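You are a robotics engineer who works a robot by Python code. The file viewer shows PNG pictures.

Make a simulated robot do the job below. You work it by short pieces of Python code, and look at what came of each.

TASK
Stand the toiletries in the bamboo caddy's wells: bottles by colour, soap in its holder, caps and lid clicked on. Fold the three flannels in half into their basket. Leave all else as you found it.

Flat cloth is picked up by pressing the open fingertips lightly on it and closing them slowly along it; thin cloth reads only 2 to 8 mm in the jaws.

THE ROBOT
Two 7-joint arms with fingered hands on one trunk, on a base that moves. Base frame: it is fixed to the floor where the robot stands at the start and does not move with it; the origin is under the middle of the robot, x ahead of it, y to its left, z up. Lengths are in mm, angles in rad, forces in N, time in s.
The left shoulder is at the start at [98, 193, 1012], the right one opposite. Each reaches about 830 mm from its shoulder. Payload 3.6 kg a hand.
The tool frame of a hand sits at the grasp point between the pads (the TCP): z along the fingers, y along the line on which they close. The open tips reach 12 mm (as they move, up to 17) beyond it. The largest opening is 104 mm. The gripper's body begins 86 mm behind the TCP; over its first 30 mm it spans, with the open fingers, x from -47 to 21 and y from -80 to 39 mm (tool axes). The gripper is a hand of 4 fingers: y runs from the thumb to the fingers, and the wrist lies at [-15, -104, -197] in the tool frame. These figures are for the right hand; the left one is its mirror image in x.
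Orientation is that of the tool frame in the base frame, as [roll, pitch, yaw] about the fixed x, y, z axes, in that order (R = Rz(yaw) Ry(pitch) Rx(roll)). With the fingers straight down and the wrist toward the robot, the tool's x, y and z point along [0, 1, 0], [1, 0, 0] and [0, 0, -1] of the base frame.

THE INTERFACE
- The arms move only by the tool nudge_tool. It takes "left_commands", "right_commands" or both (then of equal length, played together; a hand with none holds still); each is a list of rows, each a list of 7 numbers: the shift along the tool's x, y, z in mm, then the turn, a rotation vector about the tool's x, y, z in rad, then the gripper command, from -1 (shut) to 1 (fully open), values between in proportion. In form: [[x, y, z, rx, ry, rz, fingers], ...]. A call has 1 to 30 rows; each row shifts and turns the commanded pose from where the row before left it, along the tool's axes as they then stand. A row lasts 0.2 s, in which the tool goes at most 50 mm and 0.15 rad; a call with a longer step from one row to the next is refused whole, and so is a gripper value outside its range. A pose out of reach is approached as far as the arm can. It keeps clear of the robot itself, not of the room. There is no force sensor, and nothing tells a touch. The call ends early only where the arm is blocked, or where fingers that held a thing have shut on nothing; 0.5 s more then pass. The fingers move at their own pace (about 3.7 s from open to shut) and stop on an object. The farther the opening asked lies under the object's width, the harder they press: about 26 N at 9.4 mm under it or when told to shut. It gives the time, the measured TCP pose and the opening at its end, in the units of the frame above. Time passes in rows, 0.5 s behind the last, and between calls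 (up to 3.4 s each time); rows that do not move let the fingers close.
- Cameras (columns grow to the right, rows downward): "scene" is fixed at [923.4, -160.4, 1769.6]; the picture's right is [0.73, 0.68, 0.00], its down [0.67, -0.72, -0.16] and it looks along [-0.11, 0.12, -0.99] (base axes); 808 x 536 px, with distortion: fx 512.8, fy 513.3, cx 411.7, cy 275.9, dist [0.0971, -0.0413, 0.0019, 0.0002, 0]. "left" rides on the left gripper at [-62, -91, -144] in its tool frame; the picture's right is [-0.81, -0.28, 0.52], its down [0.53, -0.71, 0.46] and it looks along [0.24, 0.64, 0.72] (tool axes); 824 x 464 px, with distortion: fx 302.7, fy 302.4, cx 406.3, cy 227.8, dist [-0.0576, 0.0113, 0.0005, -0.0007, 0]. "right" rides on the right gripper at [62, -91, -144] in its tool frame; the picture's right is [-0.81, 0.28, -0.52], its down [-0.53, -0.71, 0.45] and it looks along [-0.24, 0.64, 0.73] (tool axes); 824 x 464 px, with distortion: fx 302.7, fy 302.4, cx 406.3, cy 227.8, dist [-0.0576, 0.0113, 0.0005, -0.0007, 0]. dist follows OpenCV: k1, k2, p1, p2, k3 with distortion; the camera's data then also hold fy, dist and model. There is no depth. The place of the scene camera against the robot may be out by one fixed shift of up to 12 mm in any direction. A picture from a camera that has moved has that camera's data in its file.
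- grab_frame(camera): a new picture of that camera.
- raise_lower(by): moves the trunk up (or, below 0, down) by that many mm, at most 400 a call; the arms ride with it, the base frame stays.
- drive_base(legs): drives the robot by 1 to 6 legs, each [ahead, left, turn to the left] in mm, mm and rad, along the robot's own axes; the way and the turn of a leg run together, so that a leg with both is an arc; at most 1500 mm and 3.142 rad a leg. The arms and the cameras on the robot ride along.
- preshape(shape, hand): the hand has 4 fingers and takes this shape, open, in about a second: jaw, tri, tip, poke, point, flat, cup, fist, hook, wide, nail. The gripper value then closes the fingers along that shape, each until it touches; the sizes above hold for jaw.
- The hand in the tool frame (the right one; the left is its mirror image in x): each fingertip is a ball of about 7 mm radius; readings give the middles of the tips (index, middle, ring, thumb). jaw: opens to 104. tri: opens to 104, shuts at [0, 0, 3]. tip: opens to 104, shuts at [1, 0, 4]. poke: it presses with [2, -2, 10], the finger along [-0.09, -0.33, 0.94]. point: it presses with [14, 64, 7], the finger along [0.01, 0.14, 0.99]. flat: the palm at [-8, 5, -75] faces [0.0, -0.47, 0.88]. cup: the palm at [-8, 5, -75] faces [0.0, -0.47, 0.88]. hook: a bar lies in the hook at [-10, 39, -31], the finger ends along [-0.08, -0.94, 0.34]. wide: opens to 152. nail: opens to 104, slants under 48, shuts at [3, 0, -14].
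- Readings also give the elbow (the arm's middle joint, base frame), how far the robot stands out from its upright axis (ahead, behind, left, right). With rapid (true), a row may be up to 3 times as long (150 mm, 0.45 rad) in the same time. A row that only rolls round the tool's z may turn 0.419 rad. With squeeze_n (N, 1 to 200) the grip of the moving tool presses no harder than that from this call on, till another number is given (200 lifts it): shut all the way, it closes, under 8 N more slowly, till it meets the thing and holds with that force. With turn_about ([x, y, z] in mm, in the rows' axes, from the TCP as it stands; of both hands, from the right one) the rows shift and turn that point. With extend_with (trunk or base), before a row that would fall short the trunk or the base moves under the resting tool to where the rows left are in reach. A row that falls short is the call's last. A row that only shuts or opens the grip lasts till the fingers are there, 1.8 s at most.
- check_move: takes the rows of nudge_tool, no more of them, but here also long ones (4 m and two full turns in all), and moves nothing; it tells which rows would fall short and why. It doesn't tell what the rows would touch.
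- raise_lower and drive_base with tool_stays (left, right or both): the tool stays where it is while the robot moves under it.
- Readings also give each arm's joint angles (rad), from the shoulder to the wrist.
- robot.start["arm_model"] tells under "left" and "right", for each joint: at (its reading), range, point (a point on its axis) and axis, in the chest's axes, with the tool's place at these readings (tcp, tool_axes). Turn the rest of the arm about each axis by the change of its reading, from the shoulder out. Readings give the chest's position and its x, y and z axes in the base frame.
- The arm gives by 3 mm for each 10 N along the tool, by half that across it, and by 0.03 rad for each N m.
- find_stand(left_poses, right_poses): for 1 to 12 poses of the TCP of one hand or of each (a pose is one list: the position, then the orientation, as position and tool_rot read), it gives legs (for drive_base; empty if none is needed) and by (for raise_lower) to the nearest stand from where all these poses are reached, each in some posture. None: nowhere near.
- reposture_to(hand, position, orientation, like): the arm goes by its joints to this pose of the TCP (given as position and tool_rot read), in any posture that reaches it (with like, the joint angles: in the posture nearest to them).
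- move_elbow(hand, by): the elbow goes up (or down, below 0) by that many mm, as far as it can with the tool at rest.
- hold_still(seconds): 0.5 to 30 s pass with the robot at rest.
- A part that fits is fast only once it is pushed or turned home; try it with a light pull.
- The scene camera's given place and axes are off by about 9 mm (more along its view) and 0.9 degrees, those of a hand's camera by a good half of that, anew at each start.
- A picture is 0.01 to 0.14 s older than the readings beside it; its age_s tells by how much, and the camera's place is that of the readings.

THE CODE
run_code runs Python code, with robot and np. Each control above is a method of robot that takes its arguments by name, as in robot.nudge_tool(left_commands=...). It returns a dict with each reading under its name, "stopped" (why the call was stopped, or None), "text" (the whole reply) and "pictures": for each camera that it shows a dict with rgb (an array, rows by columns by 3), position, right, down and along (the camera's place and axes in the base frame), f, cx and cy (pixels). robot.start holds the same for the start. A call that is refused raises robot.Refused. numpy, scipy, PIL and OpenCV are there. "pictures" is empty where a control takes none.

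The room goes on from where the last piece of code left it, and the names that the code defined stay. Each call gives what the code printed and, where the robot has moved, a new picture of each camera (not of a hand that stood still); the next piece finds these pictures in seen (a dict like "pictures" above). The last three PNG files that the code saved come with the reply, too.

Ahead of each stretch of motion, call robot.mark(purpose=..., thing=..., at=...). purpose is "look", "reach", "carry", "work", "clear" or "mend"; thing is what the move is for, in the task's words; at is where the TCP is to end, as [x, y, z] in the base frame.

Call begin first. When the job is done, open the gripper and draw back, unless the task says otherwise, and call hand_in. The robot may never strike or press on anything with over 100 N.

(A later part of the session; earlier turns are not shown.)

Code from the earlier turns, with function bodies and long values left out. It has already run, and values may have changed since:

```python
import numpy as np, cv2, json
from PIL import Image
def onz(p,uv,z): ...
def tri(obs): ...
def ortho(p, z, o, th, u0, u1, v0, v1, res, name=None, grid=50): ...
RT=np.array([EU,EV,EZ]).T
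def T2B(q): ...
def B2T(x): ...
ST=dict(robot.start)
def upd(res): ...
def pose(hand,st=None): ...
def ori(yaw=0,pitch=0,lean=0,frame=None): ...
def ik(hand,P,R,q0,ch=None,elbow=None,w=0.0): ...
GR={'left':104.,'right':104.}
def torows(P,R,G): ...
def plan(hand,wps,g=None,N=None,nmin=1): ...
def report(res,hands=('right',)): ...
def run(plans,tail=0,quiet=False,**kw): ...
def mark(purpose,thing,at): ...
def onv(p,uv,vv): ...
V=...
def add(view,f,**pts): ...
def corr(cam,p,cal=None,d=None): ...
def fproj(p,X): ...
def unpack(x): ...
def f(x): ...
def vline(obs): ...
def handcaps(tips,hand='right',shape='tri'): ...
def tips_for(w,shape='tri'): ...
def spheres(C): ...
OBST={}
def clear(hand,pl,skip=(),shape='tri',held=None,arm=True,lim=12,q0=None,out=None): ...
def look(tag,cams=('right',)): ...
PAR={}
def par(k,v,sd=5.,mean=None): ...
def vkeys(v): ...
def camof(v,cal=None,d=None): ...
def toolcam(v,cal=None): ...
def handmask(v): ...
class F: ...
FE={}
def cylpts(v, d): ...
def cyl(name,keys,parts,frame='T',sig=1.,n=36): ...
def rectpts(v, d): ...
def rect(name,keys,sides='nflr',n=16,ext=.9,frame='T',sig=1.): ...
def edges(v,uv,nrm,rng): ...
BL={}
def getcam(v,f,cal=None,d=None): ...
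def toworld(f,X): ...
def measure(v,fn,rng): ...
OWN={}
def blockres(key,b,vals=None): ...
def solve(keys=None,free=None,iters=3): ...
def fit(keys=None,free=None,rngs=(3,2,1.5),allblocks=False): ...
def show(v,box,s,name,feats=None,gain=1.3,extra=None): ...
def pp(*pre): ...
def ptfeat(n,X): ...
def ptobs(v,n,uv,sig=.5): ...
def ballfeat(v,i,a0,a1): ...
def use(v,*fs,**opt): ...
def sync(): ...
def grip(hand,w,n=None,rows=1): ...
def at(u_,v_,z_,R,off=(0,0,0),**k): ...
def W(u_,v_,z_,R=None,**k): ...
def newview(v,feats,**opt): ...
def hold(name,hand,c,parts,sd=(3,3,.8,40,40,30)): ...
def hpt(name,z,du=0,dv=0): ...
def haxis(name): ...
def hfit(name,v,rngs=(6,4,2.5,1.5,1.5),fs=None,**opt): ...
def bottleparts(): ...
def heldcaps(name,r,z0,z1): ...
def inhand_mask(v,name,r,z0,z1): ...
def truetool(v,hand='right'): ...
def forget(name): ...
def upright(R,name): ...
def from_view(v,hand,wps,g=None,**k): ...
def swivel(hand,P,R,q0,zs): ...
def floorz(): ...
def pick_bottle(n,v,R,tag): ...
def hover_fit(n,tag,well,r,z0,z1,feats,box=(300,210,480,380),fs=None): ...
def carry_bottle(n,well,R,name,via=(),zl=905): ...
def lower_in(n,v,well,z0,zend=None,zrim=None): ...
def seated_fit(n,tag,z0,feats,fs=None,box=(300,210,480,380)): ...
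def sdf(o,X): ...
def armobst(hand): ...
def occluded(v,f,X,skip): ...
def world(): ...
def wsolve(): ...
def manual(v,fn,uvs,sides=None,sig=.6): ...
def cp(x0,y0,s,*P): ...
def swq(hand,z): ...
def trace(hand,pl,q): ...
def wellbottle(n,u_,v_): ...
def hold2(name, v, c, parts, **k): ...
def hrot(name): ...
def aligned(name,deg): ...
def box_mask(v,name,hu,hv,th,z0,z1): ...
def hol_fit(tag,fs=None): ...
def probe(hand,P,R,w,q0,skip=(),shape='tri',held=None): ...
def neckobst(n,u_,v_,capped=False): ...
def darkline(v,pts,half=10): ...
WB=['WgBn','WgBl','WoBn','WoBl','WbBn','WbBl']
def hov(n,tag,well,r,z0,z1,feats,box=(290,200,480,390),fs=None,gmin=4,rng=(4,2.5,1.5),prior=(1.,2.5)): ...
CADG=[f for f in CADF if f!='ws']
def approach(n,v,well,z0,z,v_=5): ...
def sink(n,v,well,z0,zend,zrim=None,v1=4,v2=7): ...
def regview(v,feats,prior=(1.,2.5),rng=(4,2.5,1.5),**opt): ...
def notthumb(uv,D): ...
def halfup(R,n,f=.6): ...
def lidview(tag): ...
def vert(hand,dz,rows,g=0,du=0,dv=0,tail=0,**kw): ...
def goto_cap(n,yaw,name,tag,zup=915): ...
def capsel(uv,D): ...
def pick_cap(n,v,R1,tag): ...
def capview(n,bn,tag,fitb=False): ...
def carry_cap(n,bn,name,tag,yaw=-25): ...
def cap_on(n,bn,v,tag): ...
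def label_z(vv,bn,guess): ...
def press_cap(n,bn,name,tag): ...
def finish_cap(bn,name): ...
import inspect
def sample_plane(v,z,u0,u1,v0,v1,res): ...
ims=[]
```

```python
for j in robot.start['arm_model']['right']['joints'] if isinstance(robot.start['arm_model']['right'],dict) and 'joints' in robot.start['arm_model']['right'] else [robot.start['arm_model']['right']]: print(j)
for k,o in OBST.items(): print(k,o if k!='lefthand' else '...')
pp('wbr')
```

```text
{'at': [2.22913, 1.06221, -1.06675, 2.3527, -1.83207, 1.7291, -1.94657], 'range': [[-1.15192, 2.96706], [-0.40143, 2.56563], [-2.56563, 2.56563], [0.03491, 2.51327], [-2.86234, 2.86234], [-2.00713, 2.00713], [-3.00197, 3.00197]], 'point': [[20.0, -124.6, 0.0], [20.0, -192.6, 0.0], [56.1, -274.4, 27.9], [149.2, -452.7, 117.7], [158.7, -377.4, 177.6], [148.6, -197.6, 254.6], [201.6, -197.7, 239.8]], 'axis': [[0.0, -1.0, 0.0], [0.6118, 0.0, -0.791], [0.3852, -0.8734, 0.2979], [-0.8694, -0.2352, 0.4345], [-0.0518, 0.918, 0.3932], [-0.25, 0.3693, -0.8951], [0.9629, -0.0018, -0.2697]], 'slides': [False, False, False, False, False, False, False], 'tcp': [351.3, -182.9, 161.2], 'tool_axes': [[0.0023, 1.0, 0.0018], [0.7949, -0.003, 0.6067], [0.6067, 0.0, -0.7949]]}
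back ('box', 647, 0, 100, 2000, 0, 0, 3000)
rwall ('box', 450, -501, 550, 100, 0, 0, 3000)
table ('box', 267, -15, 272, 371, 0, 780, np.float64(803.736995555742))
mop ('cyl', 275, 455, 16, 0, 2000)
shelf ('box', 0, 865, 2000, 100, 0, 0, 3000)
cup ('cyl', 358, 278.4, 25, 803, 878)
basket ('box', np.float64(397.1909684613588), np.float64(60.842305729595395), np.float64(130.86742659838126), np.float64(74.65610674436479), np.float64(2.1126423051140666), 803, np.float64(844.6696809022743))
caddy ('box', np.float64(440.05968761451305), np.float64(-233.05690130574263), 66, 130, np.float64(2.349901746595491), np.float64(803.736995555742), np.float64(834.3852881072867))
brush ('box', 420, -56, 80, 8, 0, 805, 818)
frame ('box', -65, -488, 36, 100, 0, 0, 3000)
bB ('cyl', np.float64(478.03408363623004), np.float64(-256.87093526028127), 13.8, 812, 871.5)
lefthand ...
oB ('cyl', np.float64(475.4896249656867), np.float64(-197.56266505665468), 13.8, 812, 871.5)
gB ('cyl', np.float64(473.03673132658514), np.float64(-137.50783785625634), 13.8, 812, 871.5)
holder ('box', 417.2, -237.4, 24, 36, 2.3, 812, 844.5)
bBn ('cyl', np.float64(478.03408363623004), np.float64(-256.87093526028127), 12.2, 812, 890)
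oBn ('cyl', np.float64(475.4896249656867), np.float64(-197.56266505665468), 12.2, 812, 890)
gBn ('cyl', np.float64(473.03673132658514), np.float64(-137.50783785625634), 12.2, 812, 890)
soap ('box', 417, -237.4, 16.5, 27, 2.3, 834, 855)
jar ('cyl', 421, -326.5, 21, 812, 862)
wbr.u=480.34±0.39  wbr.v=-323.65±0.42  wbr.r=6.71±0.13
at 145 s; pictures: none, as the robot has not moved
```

```python
qn=np.array(ST['right_joint angles'])
hu,hv=PAR['wbr.u'],PAR['wbr.v']
for a,Lg in[(6,90),(6,96)]:
  d=np.array([np.cos(np.radians(a)),0,np.sin(np.radians(a))]);end=np.array([0,0,5.])+d*Lg
  print('a',a,'L',Lg)
  for yaw in range(-30,91,15):
    R_=ori(yaw,0,90-a);w=at(hu,hv,floorz(),R_,end)
    cl,e,q=probe('right',w['p'],R_,11,qn,skip=('brush',));
    _,_,E,Wp=ik('right',w['p'],R_,q)
    print(yaw,cl,e,q,'elbow',B2T(E).round(),'wrist',B2T(Wp).round())
for yaw in(-88.5,):
  R_=ori(yaw,0,-6);w=at(409,-57.5,815,R_);print(probe('right',w['p'],R_,30,qn,skip=('brush',)))
  for pit in(-15,15):
    R_=ori(yaw,pit,-6);w=at(409,-57.5,815,R_);print(pit,probe('right',w['p'],R_,30,qn,skip=('brush',)))
```

```text
a 6 L 90
-30 {'gB': -27.2, 'gBn': -25.6, 'back': -25.1, 'caddy': -2.4, 'bBn': 0.1, 'oBn': 7.6} 0.0 [ 2.22  0.36 -2.13  0.49 -2.57  1.5  -2.82] elbow [206. -94. 998.] wrist [490. -99. 938.]
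-15 {'back': -2.4, 'caddy': -2.4, 'bBn': -0.7, 'oBn': 3.4, 'gBn': 3.6, 'gB': 10.9} 0.0 [ 2.38  0.64 -2.19  1.12 -2.7   1.52 -2.68] elbow [ 170. -175. 1041.] wrist [ 431. -104.  938.]
0 {'caddy': -2.4, 'bBn': 0.3, 'oBn': 2.9, 'back': 13.8} 0.0 [ 2.49  0.83 -2.27  1.44 -2.86  1.39 -2.63] elbow [ 131. -222. 1058.] wrist [ 376. -124.  938.]
15 {'bBn': -1.2, 'oBn': 5.3, 'caddy': 11.7} 23.4 [ 2.73  0.86 -2.57  1.58 -2.86  1.15 -2.53] elbow [ 107. -233. 1100.] wrist [ 344. -148.  956.]
30 {'bBn': -1.9} 56.5 [ 2.67  1.2  -2.2   1.67 -2.86  0.8  -3.  ] elbow [  36. -291. 1057.] wrist [ 306. -206.  998.]
45 {'bBn': 1.4} 63.1 [ 2.95  1.27 -2.52  1.64 -2.86  0.39 -3.  ] elbow [   4. -301. 1069.] wrist [ 283. -258. 1004.]
60 {'bBn': 11.3} 71.2 [ 2.95  1.28 -2.57  1.44 -2.86 -0.08 -3.  ] elbow [   2. -303. 1067.] wrist [ 284. -319. 1002.]
75 {'rwall': -37.3} 75.3 [ 2.86  1.25 -2.54  1.17 -2.86 -0.59 -3.  ] elbow [  14. -299. 1064.] wrist [ 284. -383. 1003.]
90 {'rwall': -107.6} 55.8 [ 2.12  0.86 -1.91  0.03 -2.86 -1.51 -3.  ] elbow [ 130. -225.  983.] wrist [ 308. -454.  972.]
a 6 L 96
-30 {'gB': -27.2, 'gBn': -25.6, 'back': -25.1, 'caddy': 3.6, 'bBn': 5.9, 'oBn': 12.8} 0.0 [ 2.23  0.37 -2.13  0.51 -2.57  1.51 -2.83] elbow [ 206.  -96. 1002.] wrist [490. -99. 944.]
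-15 {'back': -2.4, 'caddy': 3.6, 'bBn': 5.3, 'oBn': 9.0, 'gBn': 9.4, 'gB': 10.9} 0.0 [ 2.39  0.65 -2.19  1.12 -2.7   1.52 -2.69] elbow [ 169. -176. 1044.] wrist [ 431. -104.  944.]
0 {'caddy': 3.6, 'bBn': 6.1, 'oBn': 8.9, 'back': 13.8} 0.0 [ 2.5   0.83 -2.26  1.44 -2.86  1.39 -2.65] elbow [ 130. -223. 1059.] wrist [ 376. -124.  944.]
15 {'bBn': 4.7, 'oBn': 10.7} 21.9 [ 2.75  0.86 -2.57  1.59 -2.86  1.15 -2.54] elbow [ 105. -235. 1102.] wrist [ 342. -149.  961.]
30 {'bBn': 4.1} 54.1 [ 2.69  1.2  -2.21  1.67 -2.86  0.8  -3.  ] elbow [  35. -291. 1059.] wrist [ 305. -205. 1001.]
45 {'bBn': 6.2} 60.7 [ 2.97  1.27 -2.53  1.64 -2.86  0.39 -3.  ] elbow [   4. -301. 1071.] wrist [ 283. -258. 1007.]
60 {'bBn': 13.9} 69.2 [ 2.96  1.28 -2.57  1.44 -2.86 -0.08 -3.  ] elbow [   2. -303. 1067.] wrist [ 284. -319. 1005.]
75 {'rwall': -36.6} 73.0 [ 2.89  1.25 -2.56  1.18 -2.86 -0.59 -3.  ] elbow [  12. -299. 1066.] wrist [ 283. -383. 1008.]
90 {'rwall': -108.1} 53.9 [ 2.13  0.86 -1.92  0.03 -2.86 -1.51 -3.  ] elbow [ 130. -225.  985.] wrist [ 308. -454.  977.]
({'caddy': -2.7, 'table': -1.2, 'basket': 10.3}, np.float64(0.0), array([ 2.2 ,  0.63, -1.56,  1.56, -2.09,  2.01, -0.74]))
-15 ({'caddy': -11.7, 'table': -6.8, 'basket': 13.4}, np.float64(0.0), array([ 2.23,  0.76, -1.54,  1.57, -1.91,  1.81, -0.8 ]))
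15 ({'table': -5.4, 'basket': -1.9, 'caddy': 6.7}, np.float64(0.0), array([ 2.37,  0.47, -1.93,  1.49, -2.  ,  2.01, -0.61]))
at 145 s; pictures: none, as the robot has not moved
```

```python
def tips_for(w,shape='tri'):
    h=w/2+7.3
    if shape=='jaw': return [[6,h,3.5],[-11,h,4],[-28,h+1,0],[0,-h,2.5]]
    if shape=='tip': return [[2,h,3.5],[-9,-5,-55],[-26,-6,-52],[0,-h,2.5]]
    return [[8.3,h,3],[-9,h,4],[-26,-6,-52],[0,-h,2.5]]
for a,Lg in[(25,90),(30,90),(35,90)]:
  d=np.array([np.cos(np.radians(a)),0,np.sin(np.radians(a))]);end=np.array([0,0,5.])+d*Lg
  print('a',a,'L',Lg)
  for yaw in range(-40,31,10):
    R_=ori(yaw,0,90-a);w=at(hu,hv,floorz(),R_,end)
    cl,e,q=probe('right',w['p'],R_,11,qn,skip=('brush',),shape='tip');
    _,_,E,Wp=ik('right',w['p'],R_,q)
    print(yaw,cl,e,q,'elbow',B2T(E).round(),'wrist',B2T(Wp).round())
  R_=ori(-88.4,0,-a);w=at(409,-57.5,810.5,R_,(1,0,3));cl,e,q=probe('right',w['p'],R_,30,qn,shape='tip');_,_,E,Wp=ik('right',w['p'],R_,q);print('pick',cl,e,q,B2T(E).round(),B2T(Wp).round())
```

```text
a 25 L 90
-40 {'back': -30.0} 13.1 [ 2.24  0.27 -2.02  0.19 -2.36  1.44 -2.83] elbow [ 213.  -66. 1008.] wrist [ 498. -118. 1002.]
-30 {'back': -18.8, 'gBn': 1.0} 0.0 [ 2.34  0.51 -2.    0.7  -2.45  1.5  -2.73] elbow [ 192. -135. 1036.] wrist [ 478. -118. 1001.]
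-20 {'back': -6.0, 'gBn': 4.1} 0.0 [ 2.41  0.68 -2.01  1.04 -2.52  1.47 -2.69] elbow [ 164. -182. 1050.] wrist [ 443. -122. 1001.]
-10 {'back': 8.0} 0.0 [ 2.44  0.82 -2.    1.27 -2.6   1.4  -2.71] elbow [ 137. -217. 1053.] wrist [ 408. -131. 1001.]
0 {} 0.0 [ 2.44  0.95 -1.96  1.44 -2.67  1.29 -2.77] elbow [ 108. -246. 1049.] wrist [ 376. -147. 1001.]
10 {} 0.0 [ 2.43  1.07 -1.9   1.55 -2.73  1.14 -2.86] elbow [  79. -269. 1041.] wrist [ 347. -167. 1001.]
20 {} 0.0 [ 2.4   1.19 -1.84  1.62 -2.74  0.96 -2.97] elbow [  50. -287. 1032.] wrist [ 322. -193. 1001.]
30 {} 0.0 [ 2.62  1.25 -2.12  1.65 -2.7   0.71 -3.  ] elbow [  26. -297. 1048.] wrist [ 302. -223. 1001.]
pick {'table': -1.7, 'brush': 4.2, 'basket': 7.4, 'caddy': 7.5} 0.0 [ 2.07  0.75 -1.47  1.86 -2.36  1.97 -0.5 ] [ 152. -200.  980.] [307.  44. 985.]
a 30 L 90
-40 {'back': -26.8} 9.3 [ 2.26  0.29 -1.95  0.19 -2.36  1.43 -2.82] elbow [ 213.  -70. 1015.] wrist [ 497. -126. 1016.]
-30 {'back': -16.3} 0.0 [ 2.36  0.54 -1.96  0.74 -2.42  1.49 -2.71] elbow [ 186. -145. 1042.] wrist [ 474. -126. 1016.]
-20 {'back': -4.3} 0.0 [ 2.42  0.71 -1.97  1.06 -2.48  1.45 -2.69] elbow [ 159. -190. 1053.] wrist [ 440. -130. 1016.]
-10 {'back': 8.8} 0.0 [ 2.44  0.84 -1.95  1.27 -2.54  1.37 -2.73] elbow [ 132. -222. 1054.] wrist [ 407. -140. 1016.]
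0 {} 0.0 [ 2.45  0.97 -1.91  1.42 -2.6   1.26 -2.8 ] elbow [ 104. -249. 1050.] wrist [ 376. -156. 1016.]
10 {} 0.0 [ 2.43  1.08 -1.86  1.53 -2.63  1.11 -2.9 ] elbow [  76. -271. 1042.] wrist [ 348. -177. 1016.]
20 {} 0.0 [ 2.48  1.18 -1.91  1.59 -2.6   0.92 -3.  ] elbow [  49. -286. 1042.] wrist [ 325. -202. 1016.]
30 {} 0.0 [ 2.81  1.2  -2.34  1.61 -2.54  0.65 -3.  ] elbow [  29. -292. 1072.] wrist [ 306. -231. 1016.]
pick {'table': -1.8, 'brush': 2.4, 'basket': 6.2, 'caddy': 7.8} 0.0 [ 2.02  0.78 -1.44  1.92 -2.45  1.97 -0.45] [ 145. -206.  970.] [292.  44. 976.]
a 35 L 90
-40 {'back': -23.2} 5.5 [ 2.28  0.31 -1.9   0.19 -2.34  1.42 -2.81] elbow [ 212.  -75. 1023.] wrist [ 495. -135. 1030.]
-30 {'back': -13.5} 0.0 [ 2.38  0.58 -1.93  0.78 -2.39  1.48 -2.69] elbow [ 180. -156. 1048.] wrist [ 469. -135. 1031.]
-20 {'back': -2.4} 0.0 [ 2.42  0.74 -1.92  1.06 -2.44  1.43 -2.69] elbow [ 153. -197. 1055.] wrist [ 436. -140. 1031.]
-10 {'back': 9.8} 0.0 [ 2.44  0.87 -1.9   1.26 -2.49  1.34 -2.74] elbow [ 127. -227. 1055.] wrist [ 405. -151. 1031.]
0 {} 0.0 [ 2.45  0.98 -1.86  1.4  -2.52  1.23 -2.83] elbow [ 100. -252. 1050.] wrist [ 376. -167. 1031.]
10 {} 0.0 [ 2.43  1.09 -1.82  1.5  -2.53  1.09 -2.95] elbow [  74. -272. 1043.] wrist [ 350. -187. 1031.]
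20 {} 0.0 [ 2.64  1.15 -2.09  1.55 -2.45  0.86 -3.  ] elbow [  50. -283. 1062.] wrist [ 329. -212. 1031.]
30 {} 0.8 [ 2.97  1.12 -2.55  1.56 -2.36  0.56 -3.  ] elbow [  34. -283. 1098.] wrist [ 312. -239. 1030.]
pick {'table': -1.9, 'brush': -1.6, 'basket': 4.9, 'caddy': 7.3} 0.0 [ 1.97  0.8  -1.42  1.97 -2.55  1.96 -0.4 ] [ 139. -211.  959.] [278.  43. 965.]
at 145 s; pictures: none, as the robot has not moved
```

```python
BRA=np.array([499.,-54.95,808.6]);BRB=np.array([400.,-57.75,808.6]);bd=(BRA-BRB)/np.linalg.norm(BRA-BRB);print(np.degrees(np.arctan2(bd[1],bd[0])))
Rb=ori(-88.4,1,-25);gp=BRA-bd*90
p,R=pose('right');c=B2T(p)
pl=plan('right',[W(c[0]-3,c[1]+2,925,R,v=28,b=25),at(gp[0],gp[1],872,Rb,(1,0,3),g=38)])
q=clear('right',pl,lim=25)
print(probe('right',pl[0][-1],Rb,104,q,shape='tri'),probe('right',pl[0][-1],Rb,104,q,shape='tip'))
rows=torows(*pl)
pl2=(np.array([pl[0][-1],at(gp[0],gp[1],810.1,Rb,(1,0,3.5))['p']]),np.array([Rb,Rb]),np.array([38,38]))
d=(pl2[0][1]-pl2[0][0])@Rb
print(robot.check_move(right_commands=rows+[[*d,0,0,0,rows[-1][6]]])['text'][:900])
```

```text
1.6200548148663485
clear {'back': (22.1, 0), 'basket': (23.8, 13), 'oB': (24.7, 0), 'gB': (7.3, 0), 'oBn': (23.7, 0), 'gBn': (4.8, 0)} rows 13 ikerr 0.0 elbow [ 155. -198. 1030.] q [ 2.28  0.75 -1.55  1.85 -2.21  2.01 -0.51]
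({}, np.float64(0.0), array([ 2.28,  0.75, -1.55,  1.85, -2.21,  2.01, -0.51])) ({}, np.float64(0.0), array([ 2.28,  0.75, -1.55,  1.85, -2.21,  2.01, -0.51]))
every row is in reach
right fingertips at the last pose, as now bent (base frame): [[1120.0, 68.0, 813.0], [1106.0, 62.0, 806.0], [1054.0, 74.0, 852.0], [1089.0, 112.0, 809.0]]
at 145 s; pictures: scene
```

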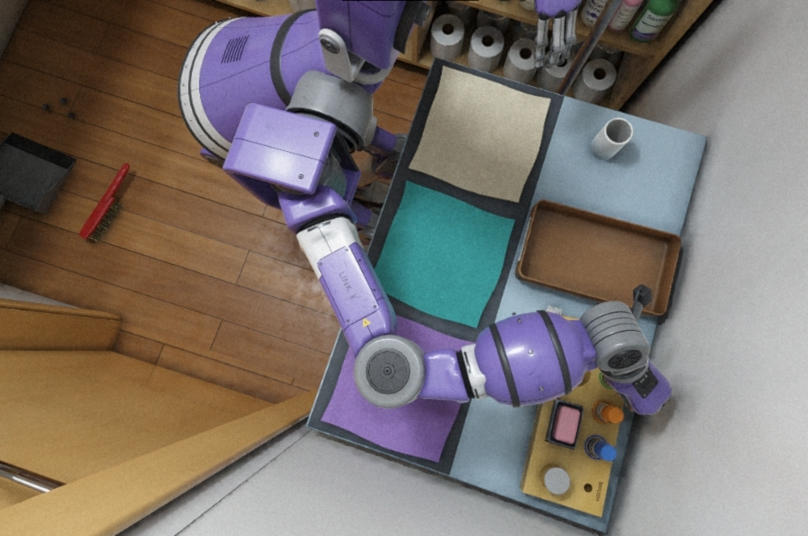

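```python
Rb=ori(-88.4,-1,-25)
p,R=pose('right');c=B2T(p)
pl=plan('right',[W(c[0]-3,c[1]+2,925,R,v=28,b=25),at(gp[0],gp[1],868,Rb,(1,0,3),g=50)])
q=clear('right',pl,lim=25)
mark('reach','toothbrush',at(gp[0],gp[1],810.1,Rb,(1,0,3.5))['p'])
run({'right':pl})
res=upd(robot.preshape(shape='tip',hand='right'));report(res,('right',));GR['right']=104
look('t1',('right','scene'))
regview('R_t1',CADG+[f for f in WB if f[3]=='l']+['basket','mat'] if 'basket' in FE else CADG)
show('R_t1',(200,60,640,420),2,'a.png');print(CADG,WB,list(FE))
```

```text
clear {'back': (22.1, 0), 'basket': (18.1, 12), 'caddy': (24.0, 12), 'oB': (24.7, 0), 'gB': (7.3, 0), 'oBn': (23.7, 0), 'gBn': (2.3, 5)} rows 12 ikerr 0.0 elbow [ 152. -203. 1020.] q [ 2.23  0.77 -1.49  1.86 -2.23  2.   -0.53]
right rows 12 err [ 0.7   0.35 -0.7 ] [-0.4  -0.34  0.03]
t 147.7 stopped: None
right T [407.6 -57.3 869.6] w 48.8 elbowT [ 150. -202. 1052.] q [2.403, 0.761, -1.702, 1.866, -2.117, 1.902, -0.454]
   tips [[9.8, 32.0, 4.0], [-7.6, 32.7, 4.0], [-25.0, -6.7, -56.5], [-0.3, -31.3, 3.1]]
   TEXT ["right joints allow a turn about the tool's z of: [3.84, -2.094]"]
t 148.6 stopped: None
right T [407.5 -57.2 869.3] w 93.7 elbowT [ 150. -202. 1051.] q [2.402, 0.761, -1.702, 1.866, -2.117, 1.901, -0.456]
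   tips [[-0.4, 57.2, 1.5], [-8.4, -3.5, -43.5], [-25.0, -6.7, -56.5], [0.2, -59.4, 2.2]]
R_t1 told-fit [0.72 0.35 0.38]
['cad', 'wg', 'wo', 'wb', 'wgR', 'woR', 'wbR', 'wcup', 'wbuds', 'wbr'] ['WgBn', 'WgBl', 'WoBn', 'WoBl', 'WbBn', 'WbBl'] ['p_cream_fl', 'p_cream_fr', 'p_cream_nl', 'p_cream_nr', 'p_lab_bl', 'p_lab_br', 'p_lab_tl', 'p_lab_tr', 'p_matl', 'p_purp_fl', 'p_purp_fr', 'p_purp_nl', 'p_teal_fl', 'p_teal_fr', 'p_teal_nl', 'p_teal_nr', 'cad', 'wg', 'wo', 'wb', 'wcup', 'wbuds', 'wbr', 'ws', 'bB', 'bBn', 'oB', 'oBn', 'gB', 'gBn', 'bC', 'oC', 'gC', 'lid', 'cup', 'cupi', 'mat', 'tip0_R_b1', 'tip1_R_b1', 'tip0_R3', 'tip1_R3', 'tip0_R2', 'tip1_R2', 'tip0_R0', 'tip1_R0', 'bBl', 'oBl', 'gBl', 'tip0_R_b2', 'h_bB0', 'h_bB1', 'h_bB2', 'wgR', 'woR', 'wbR', 'wgF', 'woF', 'h_oB0', 'h_oB1', 'h_oB2', 'h_gB0', 'h_gB1', 'h_gB2', 'hol', 'holi', 'holb', 'holf', 'WbBn', 'WbBl', 'WoBn', 'WoBl', 'WgBn', 'WgBl', 'h_hol0', 'h_hol1', 'h_hol2', 'soap', 'soapb', 'jar', 'jarn', 'tab', 'h_soap0', 'h_soap1', 'Hh', 'Hhi', 'h_jar0', 'h_jar1', 'Jn', 'h_lid0', 'h_bC0', 'Tc3', 'Tc4', 'Tc5p', 'Tc5q', 'ZR_c5q', 'bas', 'h_oC0', 'Td3', 'Td4', 'Td5p', 'Td5q', 'ZR_d5q', 'h_gC0', 'Te3', 'Te4', 'Te5p', 'Te5q', 'ZR_e5q']
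at 149 s; pictures: scene, right, a.png
```

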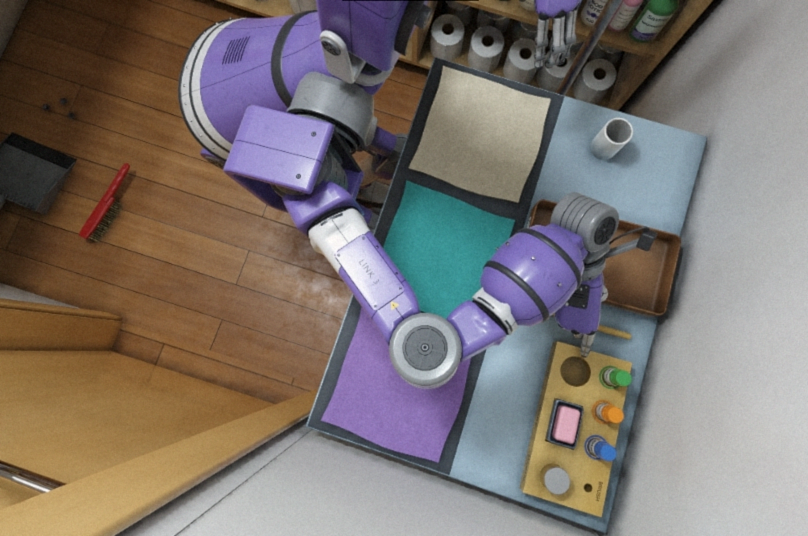

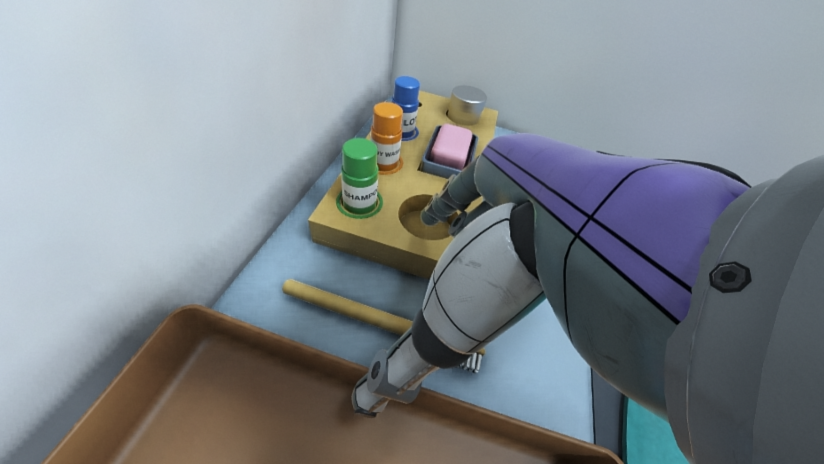

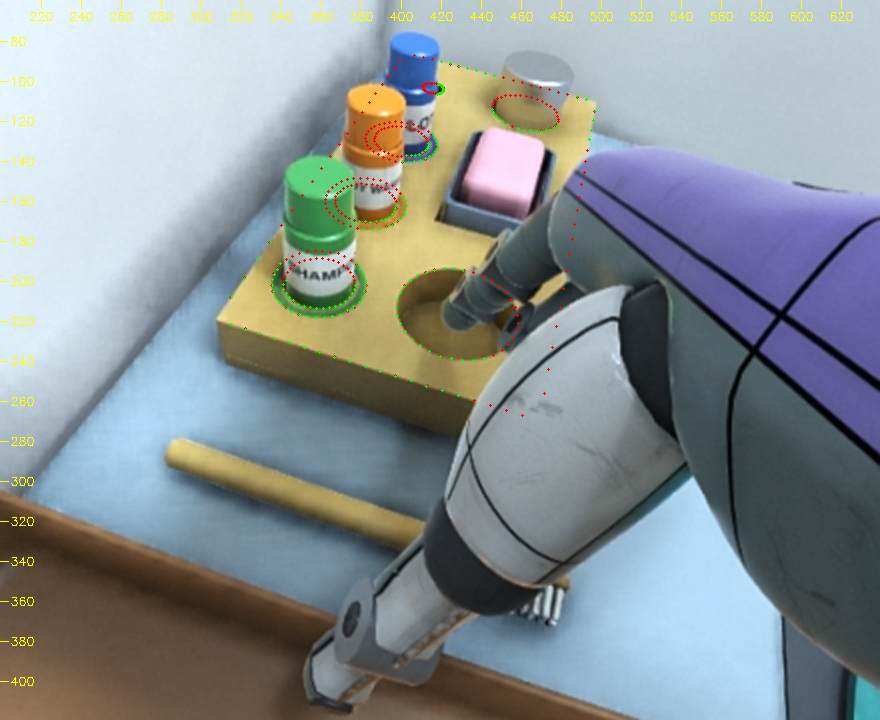

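```python
def rodframe(A,B):
    a=(A-B)/np.linalg.norm(A-B);e1=np.cross(a,[0,1.,0]);e1/=np.linalg.norm(e1);return a,e1,np.cross(a,e1)
def rodpts(A,B,r,f,D):
    a,e1,e2=rodframe(A,B);e=np.cos(D[:,:1])*e1+np.sin(D[:,:1])*e2;th=D[:,2:3]
    return A-a*(f+D[:,1:2])+a*f*np.sin(th)+e*(r-f+f*np.cos(th))
def rodgen(A,B,r,f,cam,smax=90,smin=1,end=True):
    a,e1,e2=rodframe(A,B);w=A-cam;wp=w-a*(w@a);az=np.arctan2(-wp@e2,-wp@e1);h=np.arccos(r/np.linalg.norm(wp));D=[];E=[]
    for sg in(-1,1):
        for s in np.arange(smin,smax,3.): D.append([az+sg*h,s,0]);E.append([az+sg*h,s+.1,0])
    if end:
        wn=w/np.linalg.norm(w);off=0 if wn@a>0 else np.pi
        def th(ph): e=np.cos(ph)*e1+np.sin(ph)*e2;return np.arctan(-(e@wn)/(a@wn))
        for d in np.radians([-80,-70,-55,-35,-12,12,35,55,70,80]):
            ph=az+off+d;D.append([ph,0,th(ph)]);E.append([ph+.01,0,th(ph+.01)])
    return np.array(D),np.array(E)
for k,v_,s_ in[('rod.u',499,2),('rod.v',-54.95,1),('rod.z',808.6,.5),('rod.v2',-57.75,1),('rod.z2',808.6,.5),('rod.r',5.7,.3),('rod.f',3,1)]: par(k,v_,s_)
def rodAB(x): return np.array(x[:3]),np.array([400,x[3],x[4]]),x[5],x[6]
FE['rod']=F('rod',['rod.u','rod.v','rod.z','rod.v2','rod.z2','rod.r','rod.f'],lambda x,D:rodpts(*rodAB(x),D),lambda x,cam:rodgen(*rodAB(x),cam),'T',1.)
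vs=['R_b1','R_b2','R_h1','R_h2','R_g3','R_o3','R_s3','R_d3','R_e4','R_t1']
for v in vs: use(v,'rod')
fit([(v,'rod') for v in vs],lambda k:k.startswith('rod.'),rngs=(2,1.5,1.2));pp('rod.')
show('R_t1',(270,260,430,350),7,'a.png');show('R_e4',(180,260,290,464),5,'b.png')
```

```text
rod.u=499.00±0.00  rod.v=-54.95±0.00  rod.z=808.60±0.00  rod.v2=-57.75±0.00  rod.z2=808.60±0.00  rod.r=5.70±0.00  rod.f=3.00±0.00
at 149 s; pictures: a.png, b.png
```

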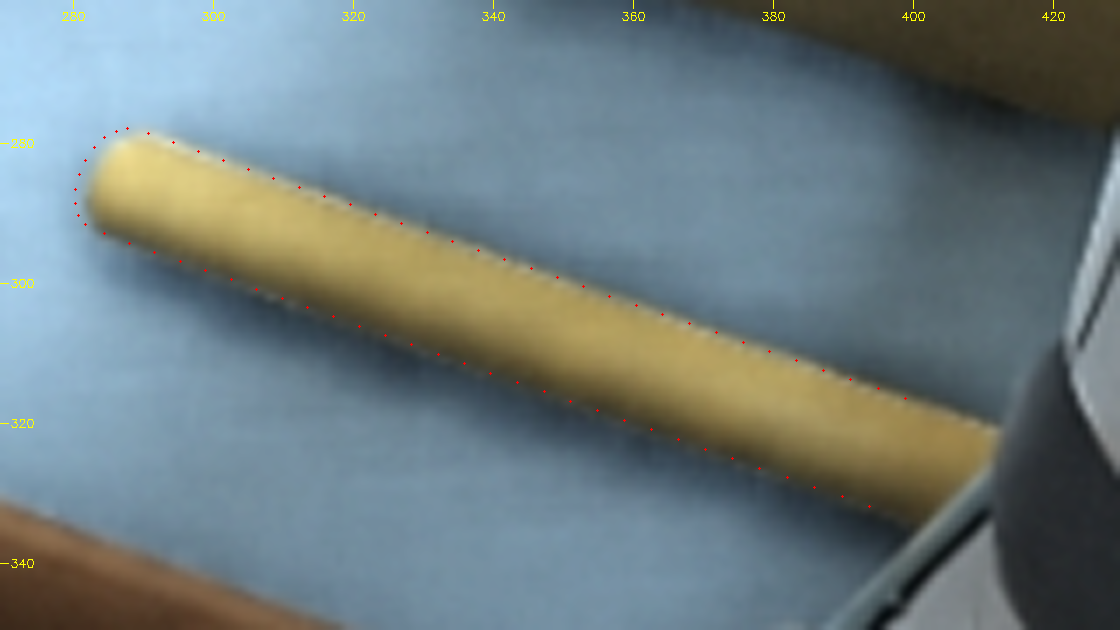

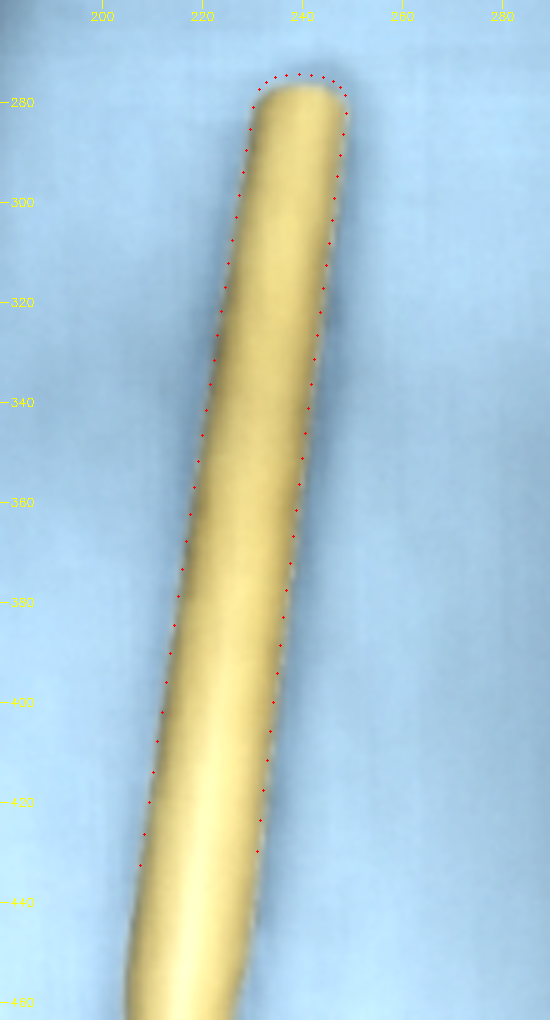

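```python
OWN['rod']=('brush',)
from scipy.ndimage import map_coordinates, gaussian_filter
_edges0=edges;CHROMA=[False];_CH={}
def edges(v,uv,nrm,rng):
    if not CHROMA[0]: return _edges0(v,uv,nrm,rng)
    if v not in _CH:
        im=V[v][1]['rgb'].astype(float);_CH[v]=gaussian_filter((im[...,0]-im[...,2])/(im.sum(2)+60)*300,.6)
    s=np.arange(-rng-1,rng+1.01,.25);Pq=uv[:,None,:]+s[None,:,None]*nrm[:,None,:];tg=np.c_[-nrm[:,1],nrm[:,0]]
    pr=sum(map_coordinates(_CH[v],[Pq[...,1]+k*tg[:,1:2],Pq[...,0]+k*tg[:,0:1]],order=1,mode='nearest') for k in(-1,0,1))/3
    g=np.abs(pr[:,8:]-pr[:,:-8])/2;ss=s[4:-4];j=g.argmax(1);gm=g.max(1)
    wgt=np.clip(g-.7*gm[:,None],0,None);return (wgt*ss).sum(1)/(wgt.sum(1)+1e-9),gm
CHROMA[0]=True
fit([(v,'rod') for v in vs],lambda k:k.startswith('rod.'),rngs=(3,2,1.5));pp('rod.')
CHROMA[0]=False
for v in vs:
    if (v,'rod') in BL: b_=BL[(v,'rod')];r_=blockres((v,'rod'),b_)[0]*b_['sig'];print(v,len(r_),r_.mean().round(2),r_.std().round(2))
show('R_t1',(270,260,430,350),7,'a.png');show('R_e4',(180,260,290,464),5,'b.png')
```

```text
rod.u=498.07±0.34  rod.v=-55.15±0.07  rod.z=808.10±0.22  rod.v2=-57.99±0.07  rod.z2=808.33±0.23  rod.r=5.81±0.03  rod.f=4.16±0.67
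R_b1 70 0.12 0.24
R_b2 70 0.07 0.26
R_h1 70 0.1 0.2
R_h2 70 -0.01 0.24
R_g3 70 0.07 0.11
R_o3 70 -0.15 0.22
R_s3 70 0.08 0.13
R_d3 70 -0.08 0.29
R_e4 70 -0.05 0.14
R_t1 70 0.03 0.15
at 149 s; pictures: a.png, b.png
```

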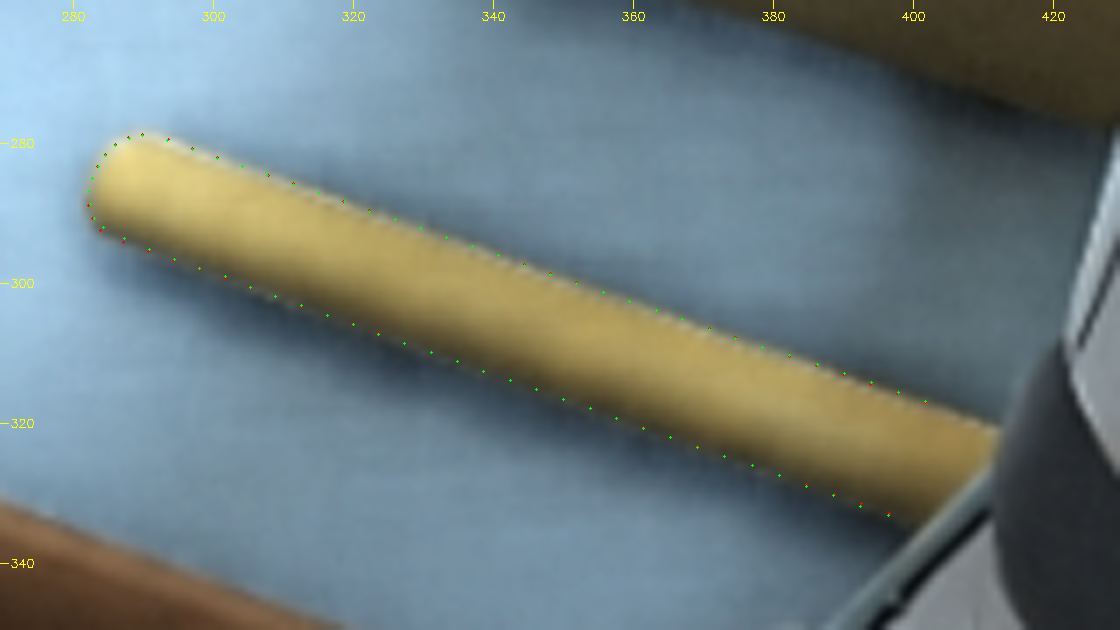

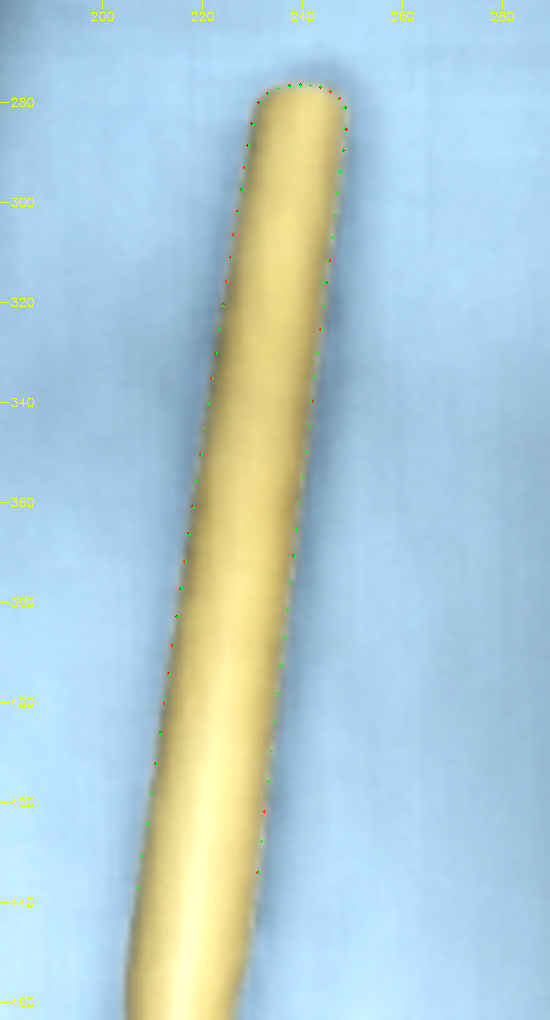

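```python
BRA,BRB,_,_=rodAB([PAR[k] for k in FE['rod'].keys]);bd=(BRA-BRB)/np.linalg.norm(BRA-BRB);gp=BRA-bd*89
Rb=ori(-88.35,1.5,-25)
pl=from_view('R_t1','right',[at(gp[0],gp[1],852,Rb,(.5,0,3),v=1.6,b=1),at(gp[0],gp[1],813,Rb,(.5,0,3),v=8)],g=25)
print(len(pl[0])-1,[B2T(x)[2].round(1) for x in pl[0]])
print(clear('right',(pl[0],pl[1],np.maximum(25,104-5.6*np.arange(len(pl[0])))),shape='tip',lim=15))
print(robot.check_move(right_commands=torows(*pl))['text'][:400])
```

```text
15 [np.float64(868.9), np.float64(867.4), np.float64(865.9), np.float64(864.4), np.float64(862.9), np.float64(861.4), np.float64(859.8), np.float64(858.3), np.float64(856.8), np.float64(855.3), np.float64(852.1), np.float64(844.5), np.float64(836.9), np.float64(829.4), np.float64(821.8), np.float64(815.5)]
clear {'table': (0.5, 15), 'basket': (2.3, 7), 'caddy': (8.3, 15), 'brush': (1.6, 15)} rows 15 ikerr 0.0 elbow [ 158. -195. 1027.] q [ 2.31  0.73 -1.77  1.85 -2.2   1.86 -0.38]
[ 2.31  0.73 -1.77  1.85 -2.2   1.86 -0.38]
every row is in reach
right fingertips at the last pose, as now bent (base frame): [[1126.0, 36.0, 816.0], [1072.0, 80.0, 855.0], [1055.0, 75.0, 856.0], [1075.0, 142.0, 813.0]]
at 151 s; pictures: scene
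```

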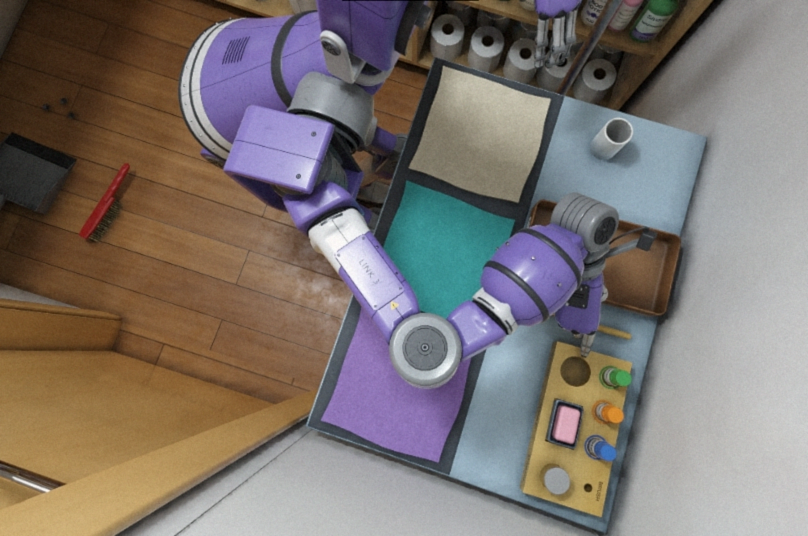

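```python
pl=from_view('R_t1','right',[at(gp[0],gp[1]-3,858,Rb,(.5,0,3),v=.95,b=1),at(gp[0],gp[1],813,Rb,(.5,0,3),v=8)],g=25)
print(len(pl[0])-1)
clear('right',(pl[0],pl[1],np.maximum(25,104-5.6*np.arange(len(pl[0])))),shape='tip',lim=15)
run({'right':pl},tail=1);look('t2')
regview('R_t2',CADG+[f for f in WB if f[3]=='l']);CHROMA[0]=True;use('R_t2','rod');measure('R_t2','rod',2);CHROMA[0]=False
solve({k for k in BL if k[0]=='R_t2'},lambda k:k.startswith('R_t2:'))
p,R=truetool('R_t2');print('told-fit',(pose('right')[0]-p)@RT,'tips',B2T(p+np.array(ST['right_fingertips'])@R.T),'gp',gp)
show('R_t2',(200,180,520,400),4,'a.png')
```

```text
16
clear {'table': (0.5, 16), 'basket': (7.7, 6), 'caddy': (8.3, 16), 'brush': (1.2, 15)} rows 16 ikerr 0.0 elbow [ 158. -195. 1027.] q [ 2.31  0.73 -1.77  1.85 -2.2   1.86 -0.38]
right rows 17 err [1.3  0.48 0.59] [ 0.25 -0.37  0.23]
t 157.0 stopped: None
right T [408.7 -57.2 816.1] w 25.2 elbowT [ 158. -191. 1047.] q [2.395, 0.717, -1.878, 1.854, -2.145, 1.798, -0.332]
   tips [[-0.2, 19.3, 4.2], [-8.7, -3.4, -47.4], [-24.9, -6.9, -54.9], [-0.3, -20.0, 3.3]]
   TEXT ["right joints allow a turn about the tool's z of: [3.84, -2.269]"]
R_t2 told-fit [ 1.01 -0.41 -0.79]
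told-fit [ 0.9  -0.06 -0.52] tips [[409.75 -76.49 813.09]
 [379.69 -53.55 855.75]
 [361.77 -50.39 855.59]
 [408.54 -37.2  813.13]] gp [409.11 -57.73 808.31]
at 157 s; pictures: scene, right, a.png
```

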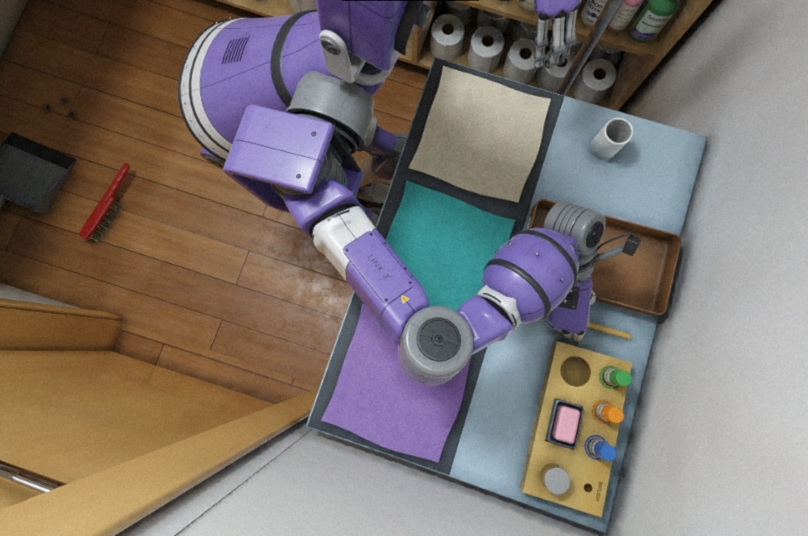

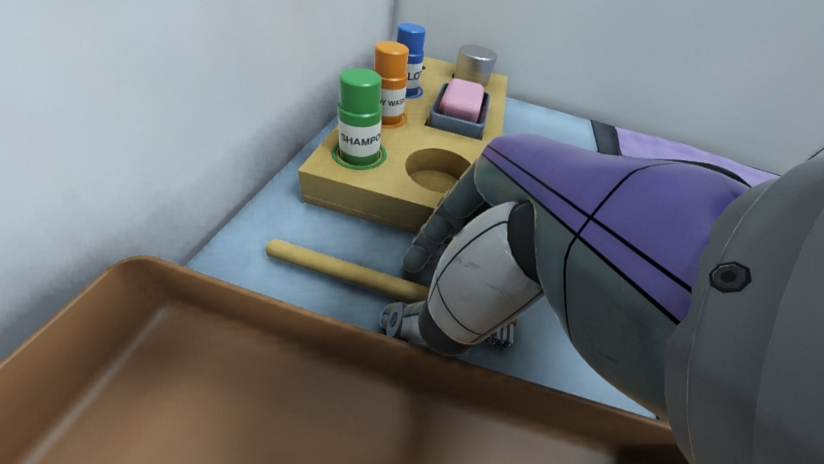

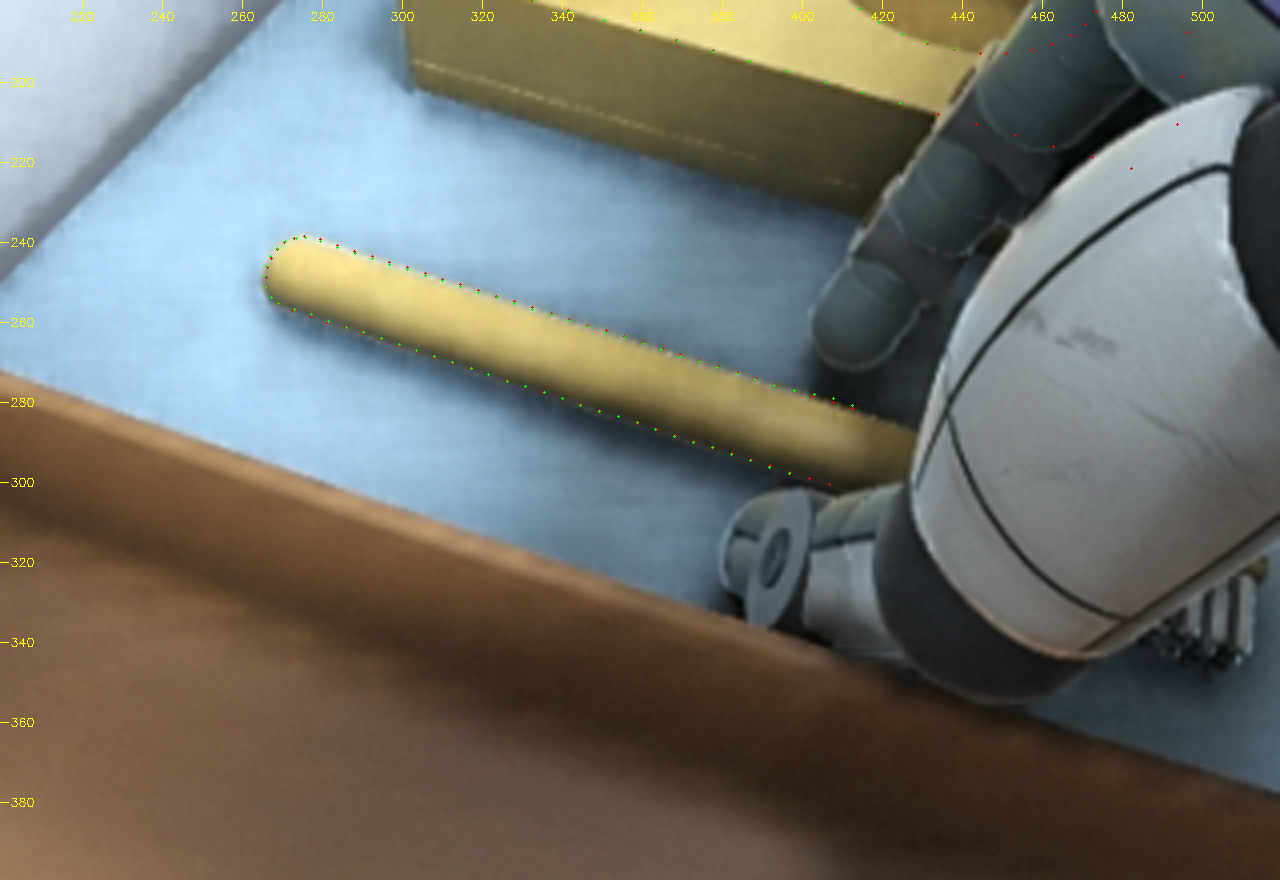

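```python
vert('right',-3.1,2,g=25,dv=-.8);grip('right',0,14);look('t3')
regview('R_t3',CADG+[f for f in WB if f[3]=='l'])
for k in FE['rod'].keys: par('rod3'+k[3:],PAR[k],{'rod.u':1,'rod.v':4,'rod.z':.15,'rod.v2':2,'rod.z2':.2,'rod.r':.01,'rod.f':.01}[k])
FE['rod3']=F('rod3',['rod3'+k[3:] for k in FE['rod'].keys],FE['rod'].pts,lambda x,cam:rodgen(*rodAB(x),cam,smax=76),'T',1.);OWN['rod3']=('brush',)
CHROMA[0]=True;use('R_t3','rod3');fit([('R_t3','rod3')],lambda k:k.startswith('rod3.'),rngs=(6,3,1.5));CHROMA[0]=False;pp('rod3.')
p,R=truetool('R_t3');print('tips',B2T(p+np.array(ST['right_fingertips'])@R.T))
show('R_t3',(200,180,520,400),4,'a.png')
```

```text
asked (0, -0.8, -3.1) went [-0.01 -0.98 -2.7 ] stopped None w 25.2 [[-0.2, 19.3, 4.2], [-8.7, -3.4, -47.4], [-24.9, -6.9, -54.9], [-0.3, -20.0, 3.3]]
t 159.3 stopped: None
right T [408.5 -58.3 813.4] w 6.6 elbowT [ 158. -192. 1046.] q [2.389, 0.719, -1.881, 1.854, -2.15, 1.792, -0.33]
   tips [[1.2, 8.1, 3.8], [-8.5, -3.3, -52.1], [-25.3, -7.2, -60.0], [1.2, -10.2, 3.2]]
   TEXT ["right joints allow a turn about the tool's z of: [3.84, -2.269]"]
R_t3 told-fit [ 1.03 -0.35 -0.5 ]
rod3.u=498.35±0.32  rod3.v=-53.47±0.26  rod3.z=808.10±0.15  rod3.v2=-56.37±0.34  rod3.z2=808.32±0.20  rod3.r=5.81±0.01  rod3.f=4.16±0.01
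tips [[410.32 -66.09 811.11]
 [377.56 -54.48 857.38]
 [358.92 -50.92 857.32]
 [409.72 -47.79 811.33]]
at 159 s; pictures: scene, right, a.png
```

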